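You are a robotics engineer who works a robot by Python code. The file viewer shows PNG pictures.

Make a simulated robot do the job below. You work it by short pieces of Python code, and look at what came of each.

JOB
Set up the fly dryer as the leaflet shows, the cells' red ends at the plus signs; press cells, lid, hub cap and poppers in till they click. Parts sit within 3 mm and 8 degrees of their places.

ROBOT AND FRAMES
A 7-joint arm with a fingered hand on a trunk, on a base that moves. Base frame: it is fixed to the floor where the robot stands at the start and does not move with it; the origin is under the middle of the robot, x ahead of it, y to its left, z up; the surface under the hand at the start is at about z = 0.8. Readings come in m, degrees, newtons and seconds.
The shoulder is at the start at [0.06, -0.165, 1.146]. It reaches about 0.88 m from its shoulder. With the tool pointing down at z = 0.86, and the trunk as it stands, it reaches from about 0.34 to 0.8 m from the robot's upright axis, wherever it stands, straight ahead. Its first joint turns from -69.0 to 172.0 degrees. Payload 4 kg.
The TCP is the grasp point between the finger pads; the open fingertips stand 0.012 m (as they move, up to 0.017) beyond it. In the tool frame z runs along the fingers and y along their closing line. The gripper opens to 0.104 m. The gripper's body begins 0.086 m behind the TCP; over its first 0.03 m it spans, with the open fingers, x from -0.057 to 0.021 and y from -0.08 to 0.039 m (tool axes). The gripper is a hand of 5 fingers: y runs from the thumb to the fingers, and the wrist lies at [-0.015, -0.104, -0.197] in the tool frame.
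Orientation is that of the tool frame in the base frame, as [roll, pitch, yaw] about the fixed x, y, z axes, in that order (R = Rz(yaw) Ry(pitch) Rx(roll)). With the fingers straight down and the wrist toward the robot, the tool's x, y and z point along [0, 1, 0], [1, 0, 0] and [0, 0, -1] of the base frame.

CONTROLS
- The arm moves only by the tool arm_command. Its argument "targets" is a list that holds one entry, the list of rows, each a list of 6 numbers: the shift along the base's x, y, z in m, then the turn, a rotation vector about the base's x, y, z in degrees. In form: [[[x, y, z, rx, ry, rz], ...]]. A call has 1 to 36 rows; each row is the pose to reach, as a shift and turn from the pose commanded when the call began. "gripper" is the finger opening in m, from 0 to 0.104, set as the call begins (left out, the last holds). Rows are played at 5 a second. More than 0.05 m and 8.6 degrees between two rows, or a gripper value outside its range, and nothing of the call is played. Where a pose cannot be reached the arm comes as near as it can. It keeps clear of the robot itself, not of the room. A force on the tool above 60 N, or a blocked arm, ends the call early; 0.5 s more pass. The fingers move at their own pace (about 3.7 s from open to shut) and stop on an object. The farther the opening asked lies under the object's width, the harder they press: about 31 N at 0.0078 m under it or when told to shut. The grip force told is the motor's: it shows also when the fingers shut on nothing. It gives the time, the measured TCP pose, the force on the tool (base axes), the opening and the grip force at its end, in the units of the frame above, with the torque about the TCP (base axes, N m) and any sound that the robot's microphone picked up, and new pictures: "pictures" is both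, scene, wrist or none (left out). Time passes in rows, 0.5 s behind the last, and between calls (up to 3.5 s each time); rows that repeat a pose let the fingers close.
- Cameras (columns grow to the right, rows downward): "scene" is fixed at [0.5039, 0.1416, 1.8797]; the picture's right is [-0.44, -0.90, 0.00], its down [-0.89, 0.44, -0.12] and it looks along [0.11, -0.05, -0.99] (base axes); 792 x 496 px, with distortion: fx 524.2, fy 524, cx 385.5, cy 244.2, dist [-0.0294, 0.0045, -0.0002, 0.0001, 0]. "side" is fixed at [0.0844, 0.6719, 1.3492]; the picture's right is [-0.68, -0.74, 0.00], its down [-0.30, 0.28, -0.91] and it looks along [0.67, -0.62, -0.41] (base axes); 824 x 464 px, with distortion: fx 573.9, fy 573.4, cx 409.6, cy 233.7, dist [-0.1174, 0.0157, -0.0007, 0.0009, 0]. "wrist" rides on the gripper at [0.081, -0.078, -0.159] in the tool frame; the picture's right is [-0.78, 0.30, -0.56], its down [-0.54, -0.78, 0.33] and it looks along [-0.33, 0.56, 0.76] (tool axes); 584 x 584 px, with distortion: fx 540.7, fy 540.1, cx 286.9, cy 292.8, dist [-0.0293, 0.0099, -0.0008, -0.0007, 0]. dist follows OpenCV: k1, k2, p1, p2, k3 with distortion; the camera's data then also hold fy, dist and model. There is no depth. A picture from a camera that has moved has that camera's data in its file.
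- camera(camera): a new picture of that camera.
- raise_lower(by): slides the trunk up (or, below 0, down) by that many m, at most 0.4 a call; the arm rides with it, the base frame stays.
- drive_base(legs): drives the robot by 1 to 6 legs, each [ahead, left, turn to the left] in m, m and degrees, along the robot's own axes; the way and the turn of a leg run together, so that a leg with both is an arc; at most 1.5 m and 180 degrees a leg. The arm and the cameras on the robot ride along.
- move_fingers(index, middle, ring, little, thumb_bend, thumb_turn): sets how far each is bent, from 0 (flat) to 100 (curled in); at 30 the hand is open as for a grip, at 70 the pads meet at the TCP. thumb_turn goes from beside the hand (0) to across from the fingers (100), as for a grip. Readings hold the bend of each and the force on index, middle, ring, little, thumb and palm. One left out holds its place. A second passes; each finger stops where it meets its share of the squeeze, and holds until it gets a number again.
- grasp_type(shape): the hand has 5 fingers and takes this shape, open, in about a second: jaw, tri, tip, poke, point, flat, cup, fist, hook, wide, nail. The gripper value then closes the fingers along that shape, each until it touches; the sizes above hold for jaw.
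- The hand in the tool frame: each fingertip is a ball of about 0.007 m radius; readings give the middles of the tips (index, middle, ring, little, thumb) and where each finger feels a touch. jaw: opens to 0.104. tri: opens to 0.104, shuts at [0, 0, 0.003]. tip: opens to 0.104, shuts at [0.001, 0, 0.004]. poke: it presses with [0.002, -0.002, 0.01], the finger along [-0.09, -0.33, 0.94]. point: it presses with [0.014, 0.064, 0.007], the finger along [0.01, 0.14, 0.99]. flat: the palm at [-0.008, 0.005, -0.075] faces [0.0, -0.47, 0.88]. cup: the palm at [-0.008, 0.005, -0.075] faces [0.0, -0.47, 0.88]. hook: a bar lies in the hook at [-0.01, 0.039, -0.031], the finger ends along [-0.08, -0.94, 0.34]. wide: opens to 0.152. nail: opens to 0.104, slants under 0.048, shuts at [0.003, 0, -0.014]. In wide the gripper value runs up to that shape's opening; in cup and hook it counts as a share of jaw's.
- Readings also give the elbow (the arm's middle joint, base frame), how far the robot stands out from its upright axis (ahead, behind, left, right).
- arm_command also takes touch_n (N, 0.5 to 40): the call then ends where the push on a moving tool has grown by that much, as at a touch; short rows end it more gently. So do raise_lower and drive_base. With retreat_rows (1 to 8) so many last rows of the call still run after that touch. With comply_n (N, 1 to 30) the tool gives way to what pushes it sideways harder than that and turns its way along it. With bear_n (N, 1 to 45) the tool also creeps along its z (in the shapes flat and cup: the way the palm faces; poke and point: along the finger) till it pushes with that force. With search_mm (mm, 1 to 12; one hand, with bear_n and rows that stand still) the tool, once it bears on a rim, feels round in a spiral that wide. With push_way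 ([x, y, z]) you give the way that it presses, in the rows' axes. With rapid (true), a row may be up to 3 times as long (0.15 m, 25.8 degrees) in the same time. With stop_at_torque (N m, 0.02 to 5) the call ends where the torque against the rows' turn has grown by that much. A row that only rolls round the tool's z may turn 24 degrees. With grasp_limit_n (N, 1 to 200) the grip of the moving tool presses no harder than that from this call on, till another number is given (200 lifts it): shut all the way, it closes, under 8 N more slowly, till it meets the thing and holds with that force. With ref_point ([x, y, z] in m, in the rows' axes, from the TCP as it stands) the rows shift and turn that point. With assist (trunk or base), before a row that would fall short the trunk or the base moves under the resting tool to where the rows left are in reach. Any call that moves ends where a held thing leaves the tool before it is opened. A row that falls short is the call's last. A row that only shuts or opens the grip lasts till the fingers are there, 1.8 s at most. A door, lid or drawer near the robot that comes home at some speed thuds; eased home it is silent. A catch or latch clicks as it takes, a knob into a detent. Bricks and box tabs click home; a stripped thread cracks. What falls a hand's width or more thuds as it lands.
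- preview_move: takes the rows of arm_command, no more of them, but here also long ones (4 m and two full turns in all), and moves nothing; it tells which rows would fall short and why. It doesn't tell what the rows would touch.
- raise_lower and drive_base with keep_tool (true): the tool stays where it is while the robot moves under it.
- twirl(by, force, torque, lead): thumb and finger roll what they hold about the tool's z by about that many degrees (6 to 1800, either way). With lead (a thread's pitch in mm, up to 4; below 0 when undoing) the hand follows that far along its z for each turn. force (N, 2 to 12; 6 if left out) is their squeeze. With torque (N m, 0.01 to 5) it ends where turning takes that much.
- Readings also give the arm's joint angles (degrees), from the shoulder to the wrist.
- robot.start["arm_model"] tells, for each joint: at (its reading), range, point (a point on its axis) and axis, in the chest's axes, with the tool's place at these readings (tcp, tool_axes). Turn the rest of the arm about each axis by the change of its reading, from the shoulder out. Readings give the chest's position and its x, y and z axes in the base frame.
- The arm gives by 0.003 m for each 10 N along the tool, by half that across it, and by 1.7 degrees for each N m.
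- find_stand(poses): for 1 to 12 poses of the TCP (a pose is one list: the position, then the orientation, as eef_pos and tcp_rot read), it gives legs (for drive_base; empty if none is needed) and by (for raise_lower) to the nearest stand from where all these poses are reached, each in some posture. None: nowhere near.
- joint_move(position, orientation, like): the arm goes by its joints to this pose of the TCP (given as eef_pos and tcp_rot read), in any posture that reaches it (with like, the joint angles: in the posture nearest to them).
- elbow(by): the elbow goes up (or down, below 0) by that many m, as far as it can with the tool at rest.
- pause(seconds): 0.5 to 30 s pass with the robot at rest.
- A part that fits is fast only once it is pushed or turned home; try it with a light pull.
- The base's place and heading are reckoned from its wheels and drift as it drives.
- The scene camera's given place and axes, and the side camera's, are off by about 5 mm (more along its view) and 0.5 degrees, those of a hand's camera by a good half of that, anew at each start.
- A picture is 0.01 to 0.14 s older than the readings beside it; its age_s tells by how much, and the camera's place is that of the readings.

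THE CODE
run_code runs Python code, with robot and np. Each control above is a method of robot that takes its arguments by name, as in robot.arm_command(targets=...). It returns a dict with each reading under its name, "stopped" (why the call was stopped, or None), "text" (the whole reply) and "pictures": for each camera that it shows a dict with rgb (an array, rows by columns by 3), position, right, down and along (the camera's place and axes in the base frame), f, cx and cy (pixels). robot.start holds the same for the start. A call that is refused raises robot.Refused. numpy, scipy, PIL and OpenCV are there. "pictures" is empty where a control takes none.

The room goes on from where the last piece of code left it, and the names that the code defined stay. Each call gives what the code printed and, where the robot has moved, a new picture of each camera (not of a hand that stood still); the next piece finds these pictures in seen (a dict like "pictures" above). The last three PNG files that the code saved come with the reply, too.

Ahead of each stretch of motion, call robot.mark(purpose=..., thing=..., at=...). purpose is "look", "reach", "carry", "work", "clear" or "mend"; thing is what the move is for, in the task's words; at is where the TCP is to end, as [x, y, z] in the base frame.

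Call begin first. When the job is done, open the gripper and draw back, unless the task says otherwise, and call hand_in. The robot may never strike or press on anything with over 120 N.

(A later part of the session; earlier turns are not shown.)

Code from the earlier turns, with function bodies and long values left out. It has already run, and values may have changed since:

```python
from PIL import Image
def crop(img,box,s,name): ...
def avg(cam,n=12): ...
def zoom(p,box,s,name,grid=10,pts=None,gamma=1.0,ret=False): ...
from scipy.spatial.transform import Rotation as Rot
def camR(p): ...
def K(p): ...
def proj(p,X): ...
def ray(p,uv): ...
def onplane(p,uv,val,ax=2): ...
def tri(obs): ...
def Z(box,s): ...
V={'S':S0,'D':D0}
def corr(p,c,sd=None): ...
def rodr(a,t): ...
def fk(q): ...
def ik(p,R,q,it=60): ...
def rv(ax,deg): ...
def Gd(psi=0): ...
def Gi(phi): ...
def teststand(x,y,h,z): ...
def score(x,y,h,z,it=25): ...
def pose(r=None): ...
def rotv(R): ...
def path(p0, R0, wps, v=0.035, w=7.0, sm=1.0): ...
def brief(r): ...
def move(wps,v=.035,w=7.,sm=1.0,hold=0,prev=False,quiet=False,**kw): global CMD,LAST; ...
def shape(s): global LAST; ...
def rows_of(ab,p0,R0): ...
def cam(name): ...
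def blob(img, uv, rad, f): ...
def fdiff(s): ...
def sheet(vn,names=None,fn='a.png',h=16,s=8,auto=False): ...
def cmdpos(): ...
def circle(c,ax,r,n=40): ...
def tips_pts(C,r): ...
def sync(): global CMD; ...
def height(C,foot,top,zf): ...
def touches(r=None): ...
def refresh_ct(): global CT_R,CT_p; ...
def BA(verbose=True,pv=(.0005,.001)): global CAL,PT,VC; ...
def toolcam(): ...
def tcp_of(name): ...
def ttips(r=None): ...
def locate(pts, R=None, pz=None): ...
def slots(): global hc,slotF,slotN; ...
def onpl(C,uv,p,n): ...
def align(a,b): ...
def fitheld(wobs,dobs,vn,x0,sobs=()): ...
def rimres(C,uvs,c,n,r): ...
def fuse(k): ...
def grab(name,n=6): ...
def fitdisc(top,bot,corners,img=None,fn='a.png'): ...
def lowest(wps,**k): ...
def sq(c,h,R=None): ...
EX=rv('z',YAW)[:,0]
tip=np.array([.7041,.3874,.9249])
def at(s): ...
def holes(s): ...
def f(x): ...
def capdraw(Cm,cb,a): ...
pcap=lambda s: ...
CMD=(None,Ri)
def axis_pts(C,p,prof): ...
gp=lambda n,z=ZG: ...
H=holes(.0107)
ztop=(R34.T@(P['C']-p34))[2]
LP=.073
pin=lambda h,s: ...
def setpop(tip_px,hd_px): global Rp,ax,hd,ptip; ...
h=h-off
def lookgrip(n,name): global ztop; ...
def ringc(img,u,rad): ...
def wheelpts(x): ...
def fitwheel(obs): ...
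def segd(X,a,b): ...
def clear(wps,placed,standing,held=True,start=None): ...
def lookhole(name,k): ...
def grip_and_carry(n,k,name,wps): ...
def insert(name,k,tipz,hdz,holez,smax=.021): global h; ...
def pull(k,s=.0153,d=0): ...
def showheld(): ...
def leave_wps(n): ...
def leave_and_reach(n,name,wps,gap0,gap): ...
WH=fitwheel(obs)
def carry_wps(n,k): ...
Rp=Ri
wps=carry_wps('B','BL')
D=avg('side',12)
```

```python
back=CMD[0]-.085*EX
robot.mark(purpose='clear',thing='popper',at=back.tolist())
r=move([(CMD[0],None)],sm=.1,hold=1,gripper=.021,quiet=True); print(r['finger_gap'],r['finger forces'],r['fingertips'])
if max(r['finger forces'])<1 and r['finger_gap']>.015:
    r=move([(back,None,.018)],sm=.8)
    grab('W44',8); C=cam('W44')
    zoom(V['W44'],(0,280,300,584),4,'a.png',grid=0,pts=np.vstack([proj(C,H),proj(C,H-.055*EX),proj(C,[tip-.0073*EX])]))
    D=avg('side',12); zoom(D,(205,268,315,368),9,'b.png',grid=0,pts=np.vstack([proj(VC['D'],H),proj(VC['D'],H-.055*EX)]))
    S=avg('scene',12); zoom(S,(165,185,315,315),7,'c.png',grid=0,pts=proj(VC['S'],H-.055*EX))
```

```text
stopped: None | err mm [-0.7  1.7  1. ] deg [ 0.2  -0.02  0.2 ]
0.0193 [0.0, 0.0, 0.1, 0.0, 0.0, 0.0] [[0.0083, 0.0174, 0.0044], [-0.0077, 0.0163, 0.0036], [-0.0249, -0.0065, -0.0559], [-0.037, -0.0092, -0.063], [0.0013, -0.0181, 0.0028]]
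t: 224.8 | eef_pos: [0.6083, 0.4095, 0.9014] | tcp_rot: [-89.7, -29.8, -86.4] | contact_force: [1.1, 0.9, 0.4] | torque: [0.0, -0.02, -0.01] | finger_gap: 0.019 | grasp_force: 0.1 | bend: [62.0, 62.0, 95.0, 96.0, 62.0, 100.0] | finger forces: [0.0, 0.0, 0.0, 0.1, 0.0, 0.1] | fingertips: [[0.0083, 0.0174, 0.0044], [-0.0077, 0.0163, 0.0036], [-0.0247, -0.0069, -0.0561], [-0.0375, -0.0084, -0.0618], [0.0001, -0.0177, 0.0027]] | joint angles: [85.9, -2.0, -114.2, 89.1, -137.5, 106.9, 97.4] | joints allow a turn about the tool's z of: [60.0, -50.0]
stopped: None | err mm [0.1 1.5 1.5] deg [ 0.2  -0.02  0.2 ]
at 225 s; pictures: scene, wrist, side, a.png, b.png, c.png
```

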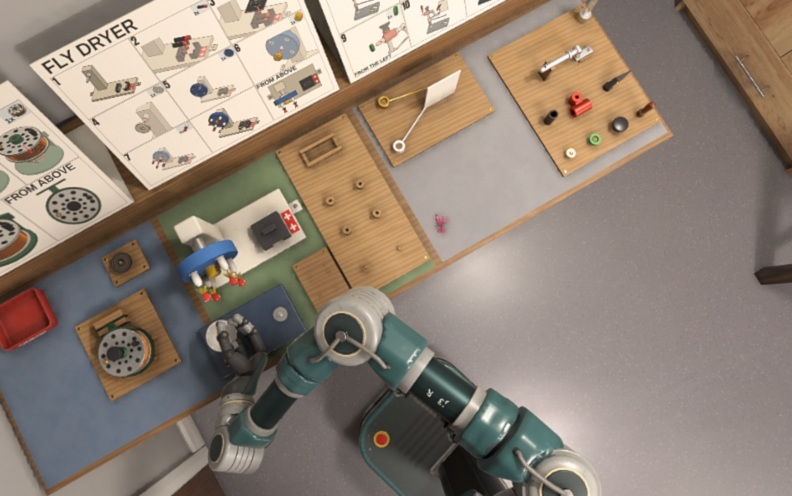

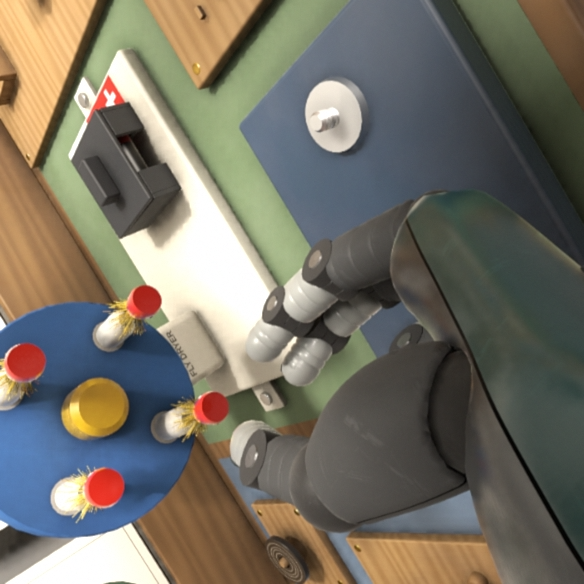

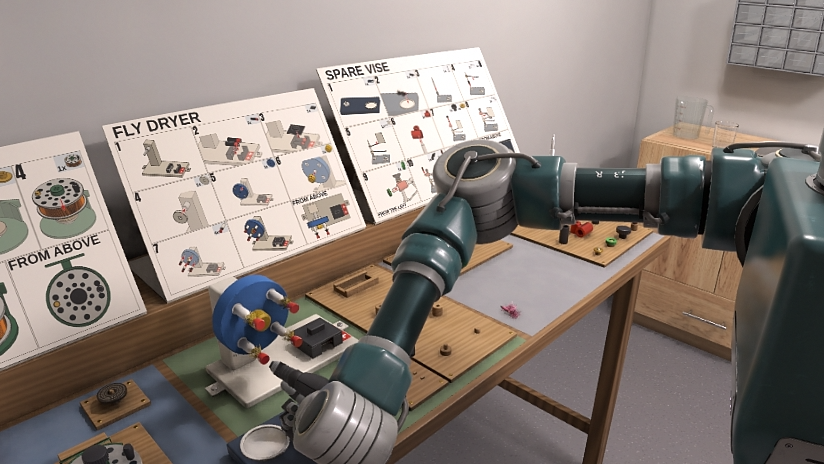

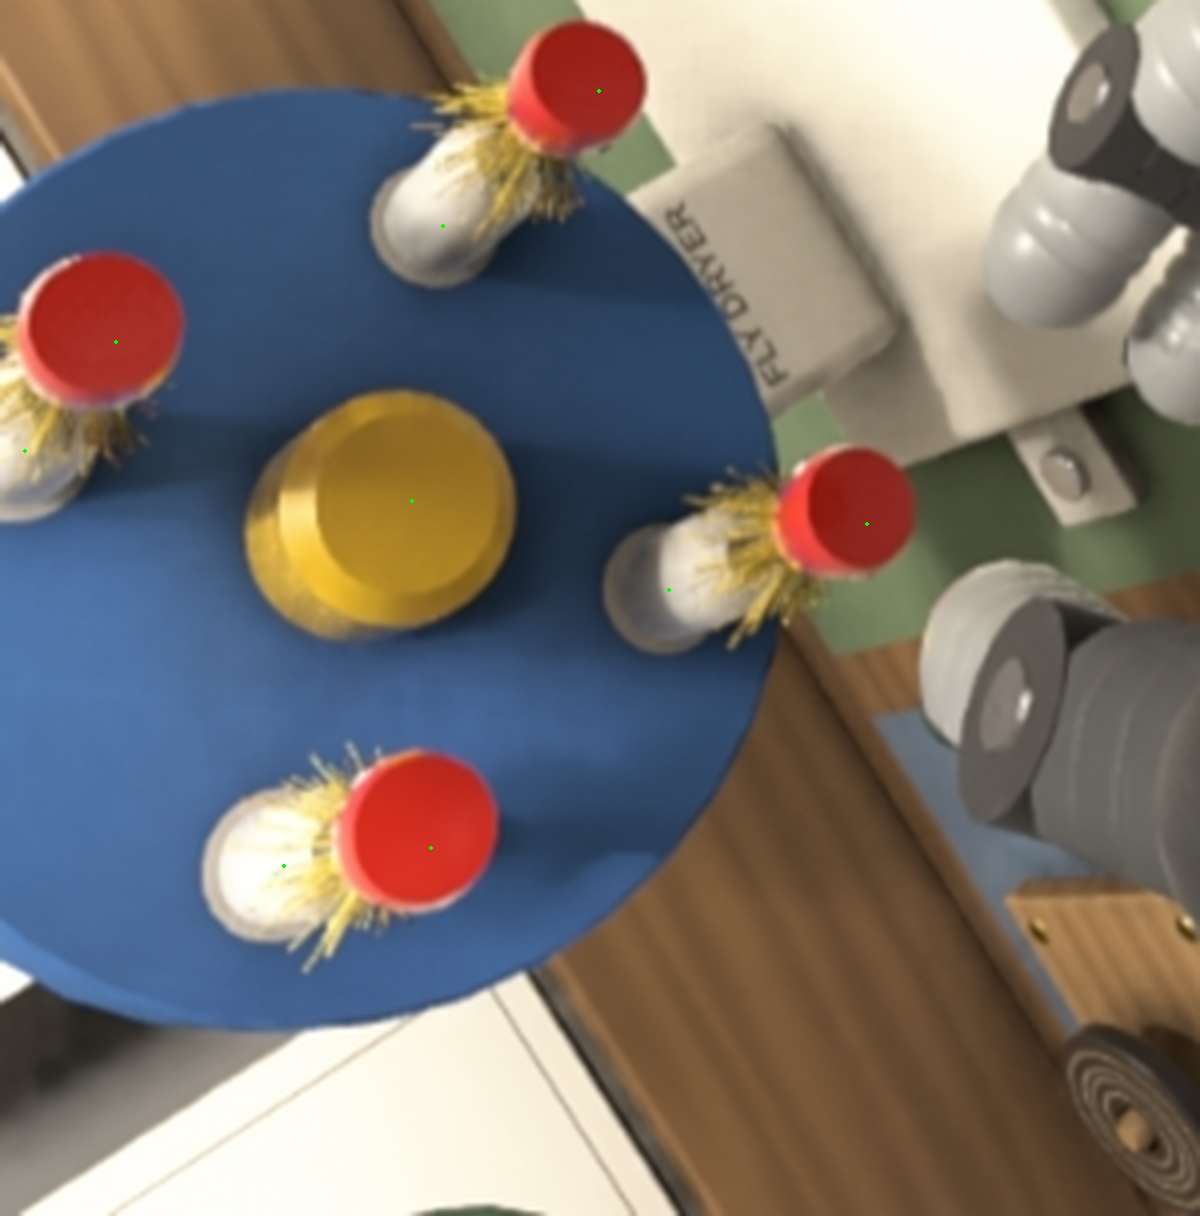

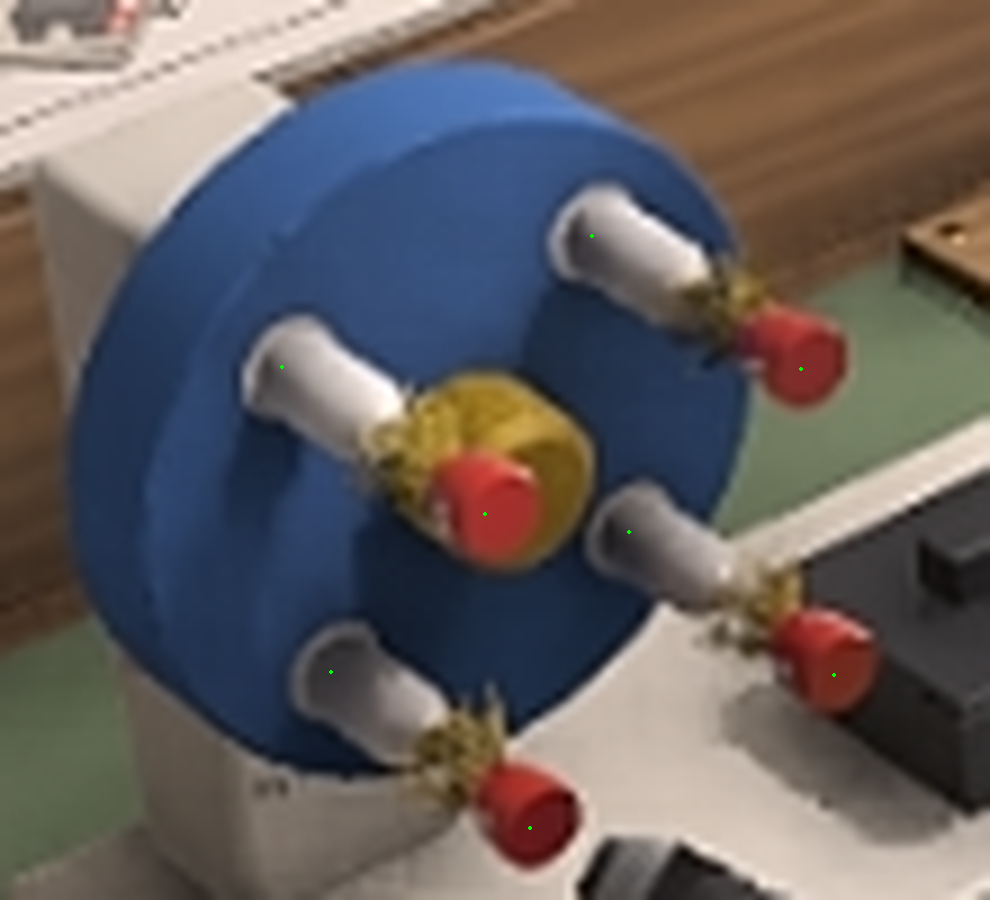

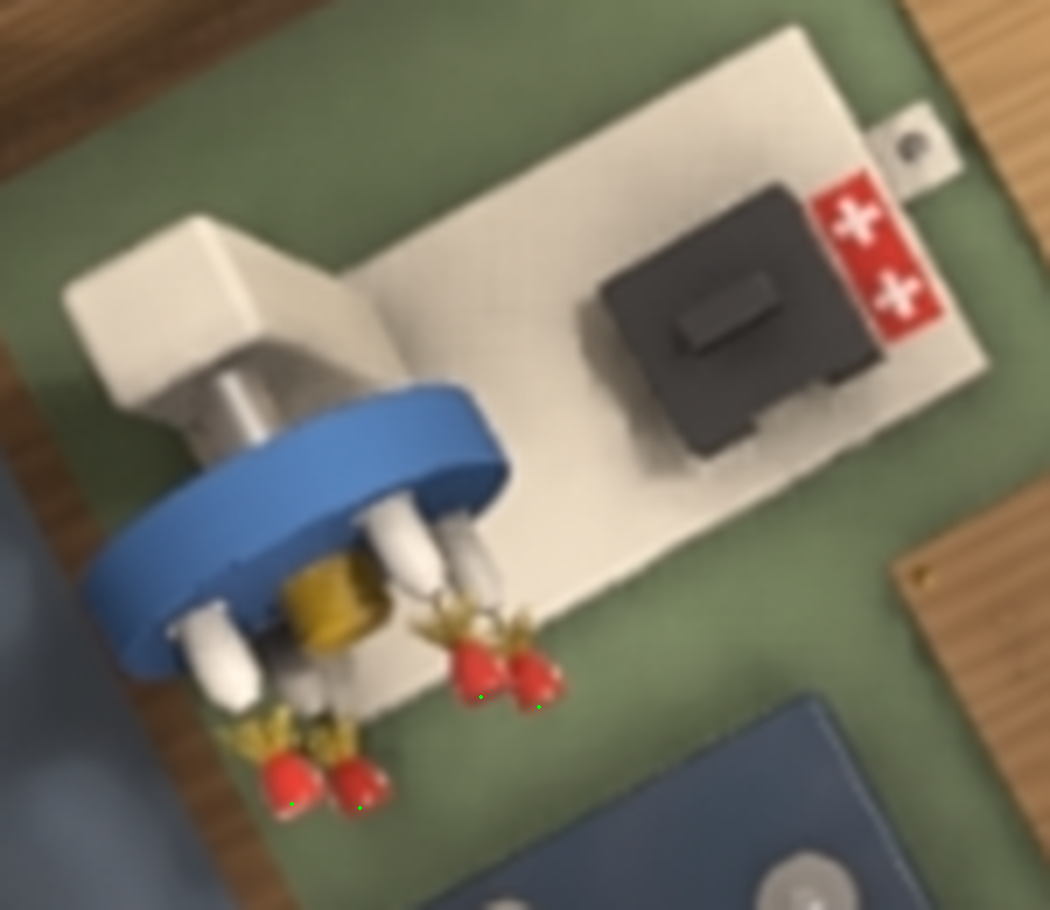

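```python
end=CMD[0]+np.array([-.035,-.04,.10])
robot.mark(purpose='clear',thing='fly dryer',at=end.tolist())
r=move([(end,None,.016)],gripper=.07)
S=avg('scene',8); D=avg('side',8)
a=V['S']['rgb']; Image.fromarray(np.vstack([a,S['rgb']])).resize((1188,1488),Image.LANCZOS).save('a.png')
a=V['D']['rgb']; Image.fromarray(np.vstack([a,D['rgb']])).resize((1236,1392),Image.LANCZOS).save('b.png')
zoom(S,(165,185,315,315),7,'c.png',grid=0,pts=proj(VC['S'],H-.055*EX))
```

```text
t: 227.1 | eef_pos: [0.5725, 0.3688, 1.0001] | tcp_rot: [-89.7, -29.8, -86.4] | contact_force: [-0.5, 0.6, 0.3] | torque: [0.0, -0.02, -0.01] | finger_gap: 0.072 | grasp_force: 0.0 | bend: [43.0, 43.0, 95.0, 96.0, 42.0, 99.0] | finger forces: [0.1, 0.0, 0.0, 0.0, 0.0, 0.1] | fingertips: [[0.0083, 0.0421, 0.0044], [-0.0083, 0.0422, 0.0037], [-0.0247, -0.0069, -0.0561], [-0.0375, -0.0084, -0.0618], [0.0001, -0.0426, 0.0033]] | joint angles: [106.6, 0.4, -115.6, 107.3, -117.5, 108.0, 106.0] | joints allow a turn about the tool's z of: [80.0, -50.0]
stopped: None | err mm [-0.7  0.8  0.2] deg [ 0.2  -0.02  0.2 ]
at 227 s; pictures: scene, wrist, side, a.png, b.png, c.png
```

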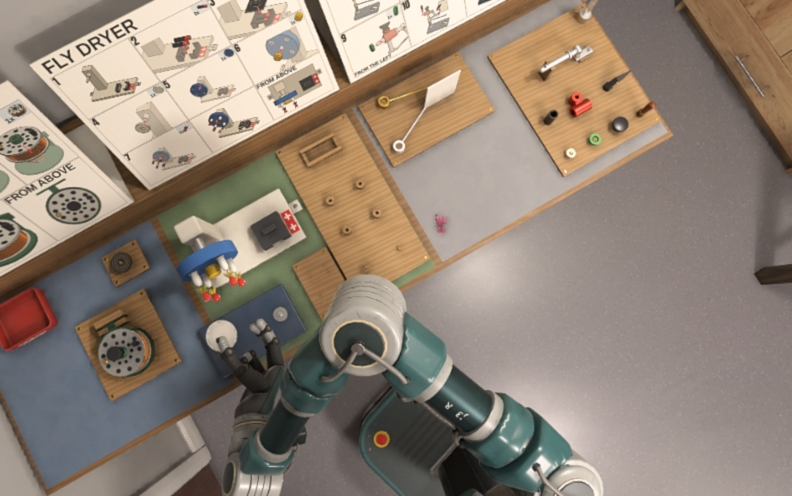

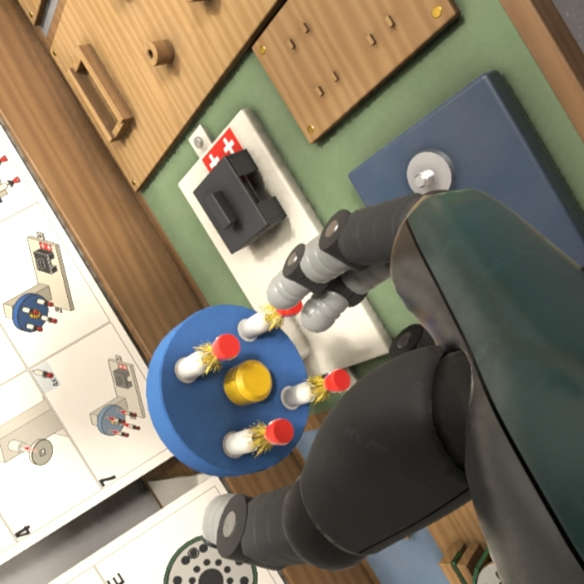

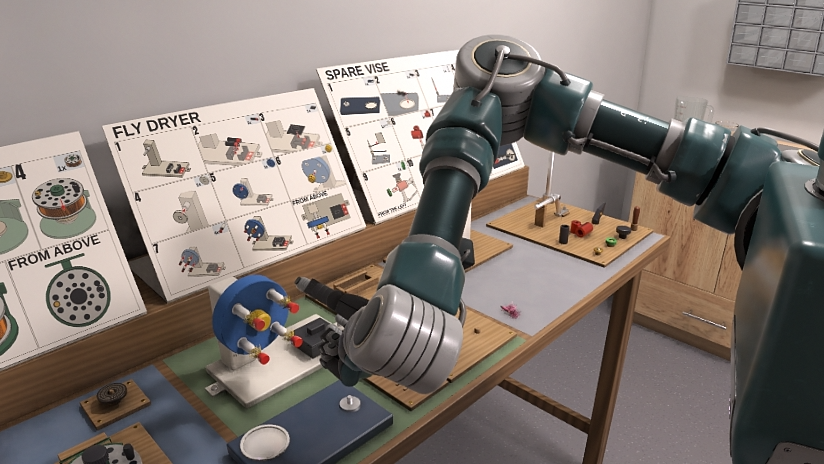

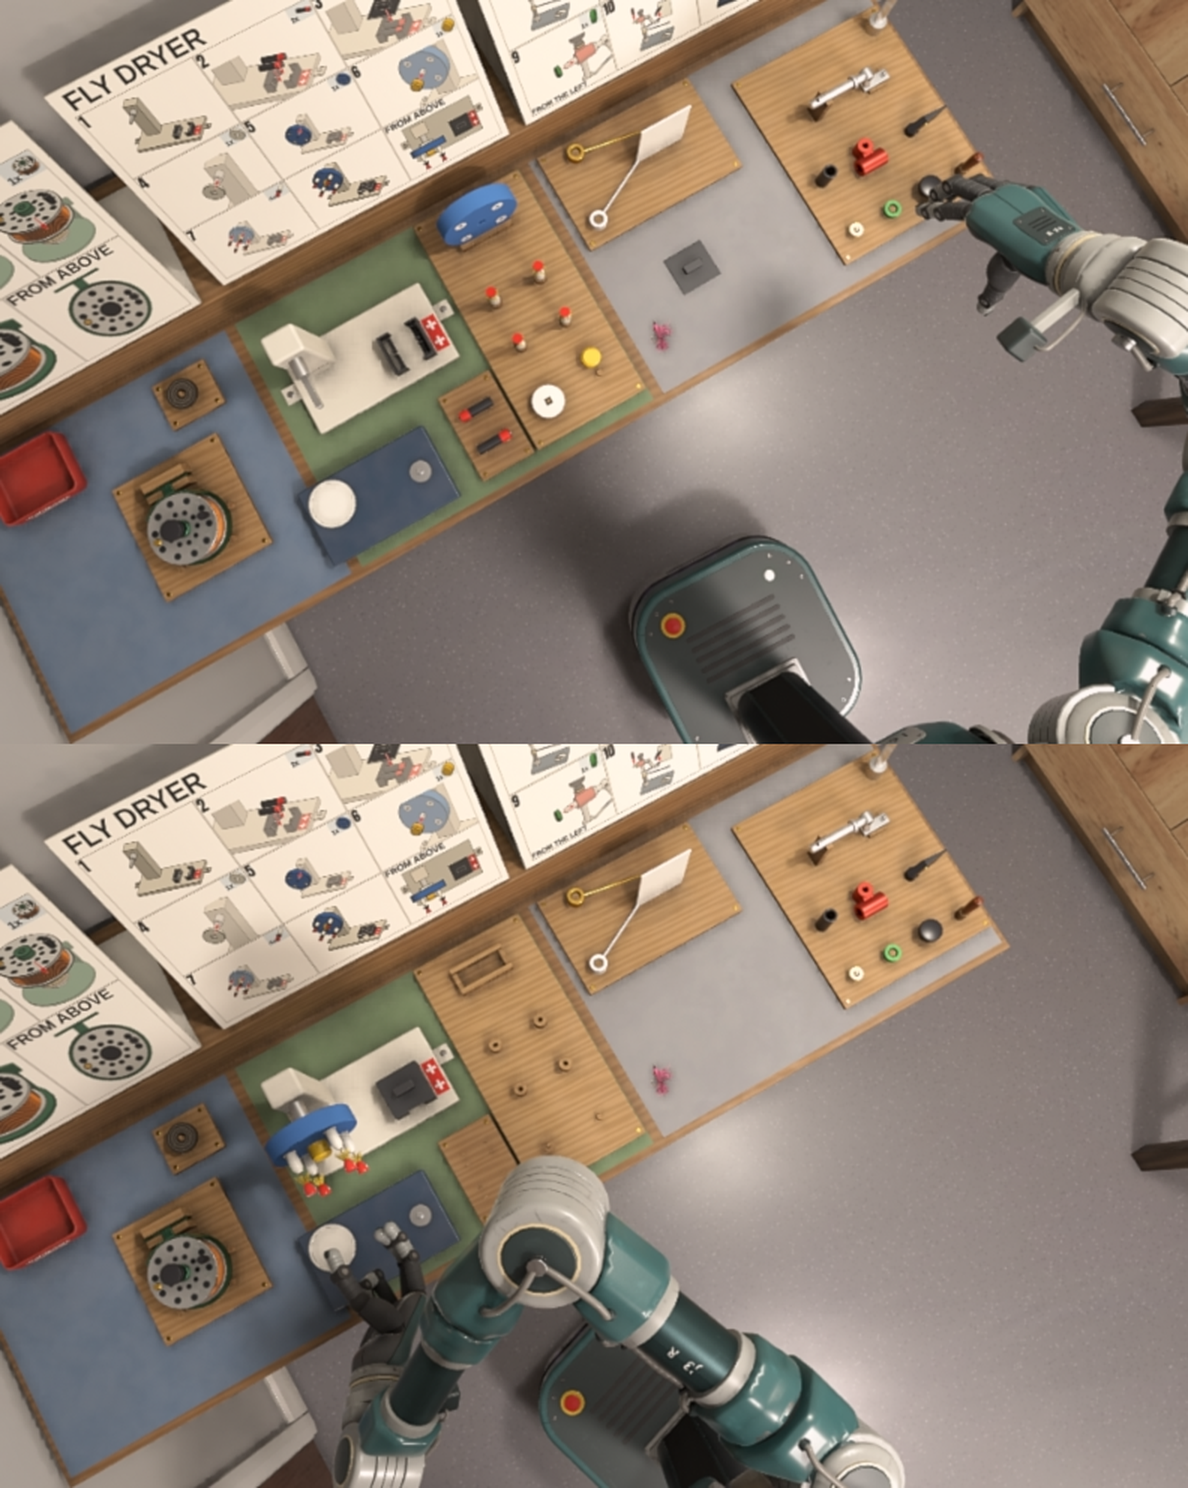

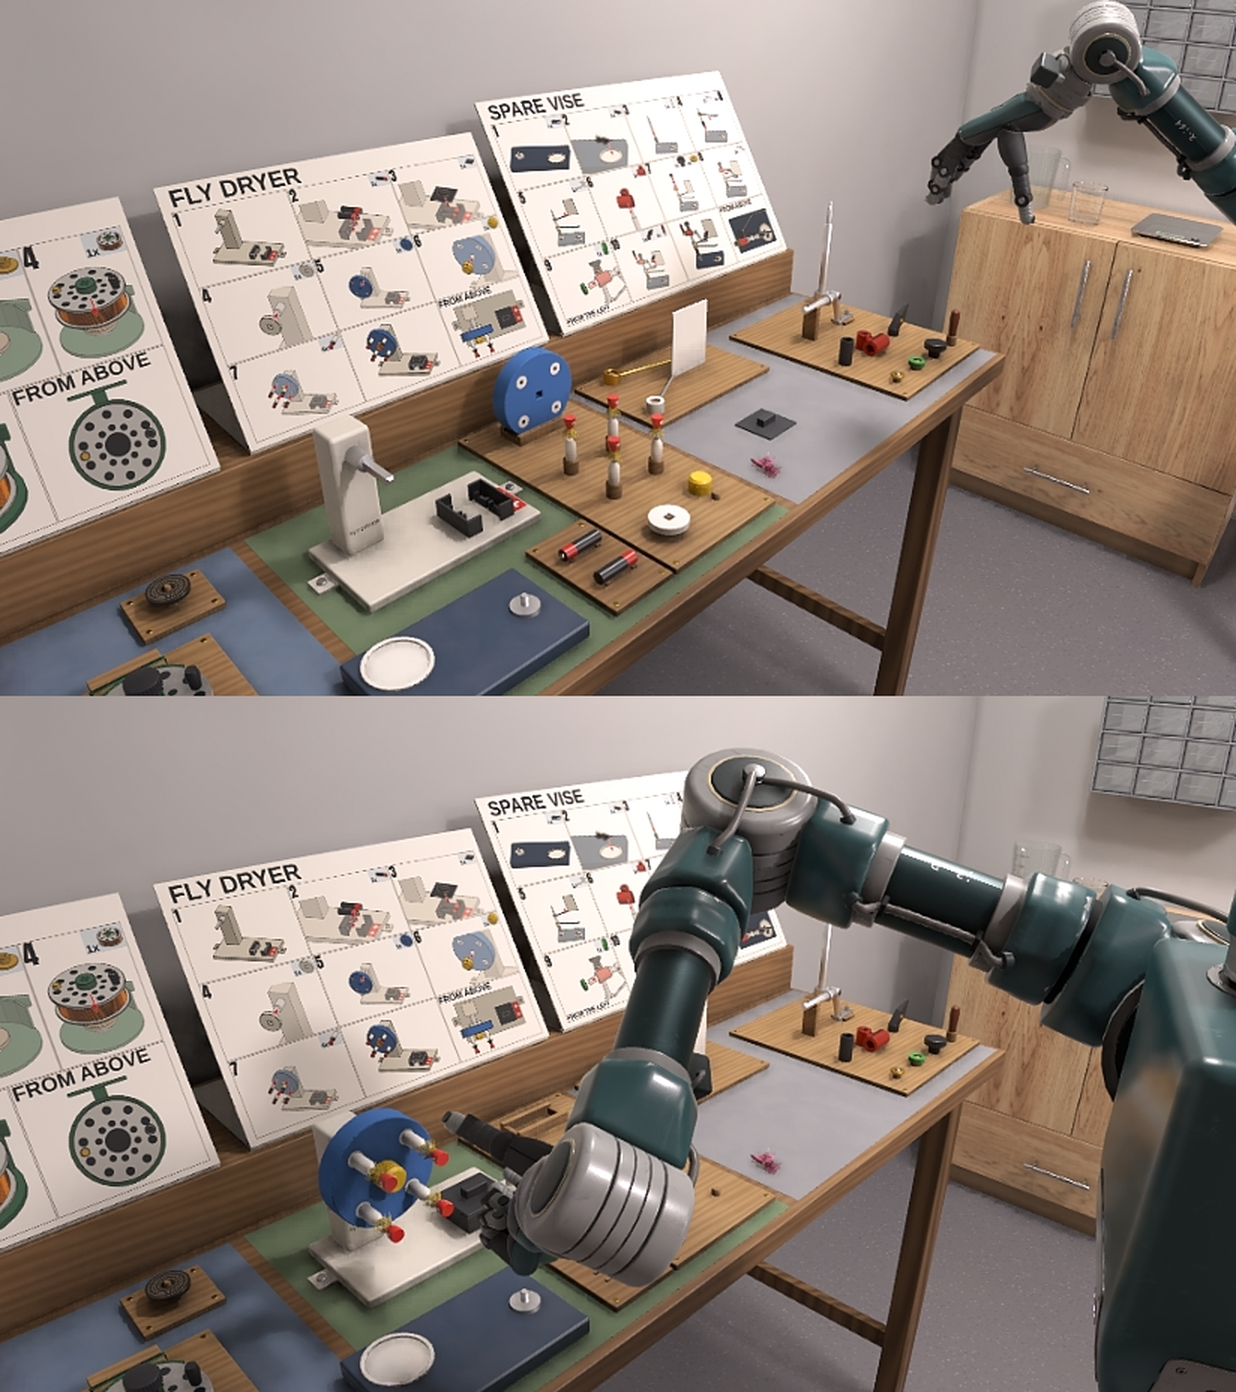

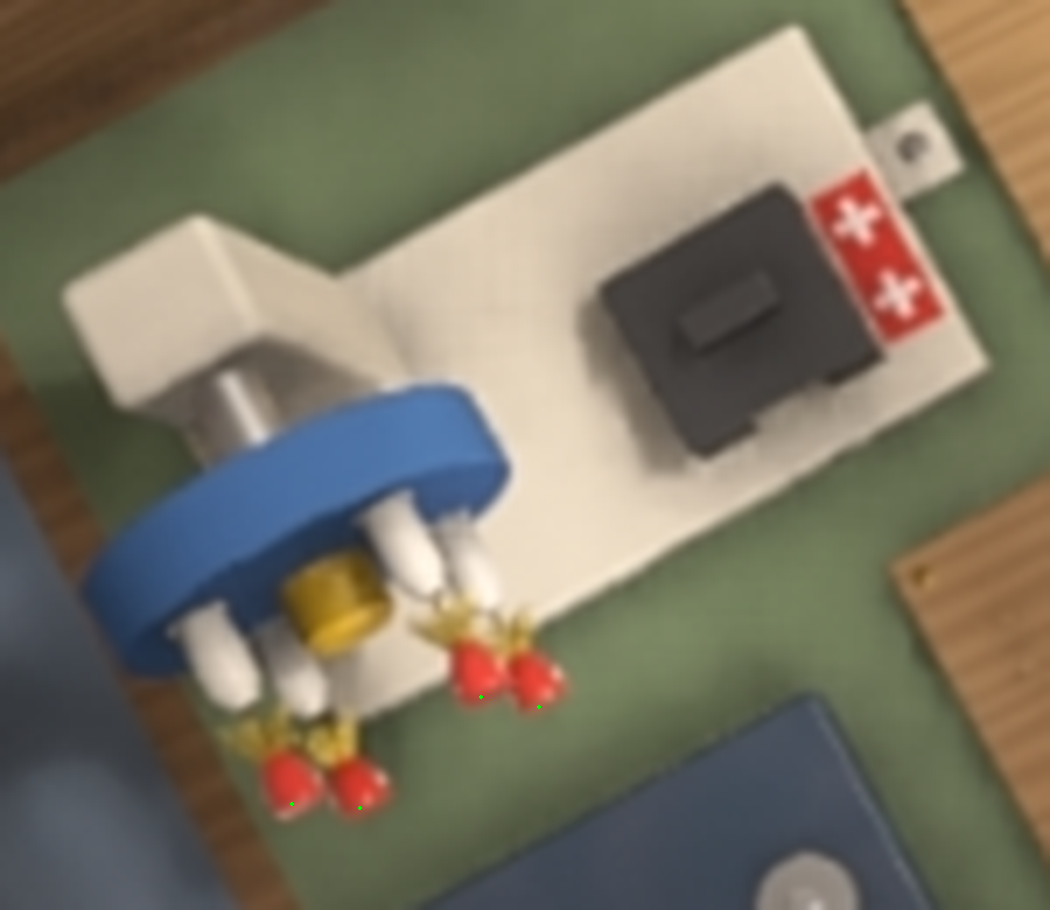

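Request:
hand_in()

```text
Handed in.
```

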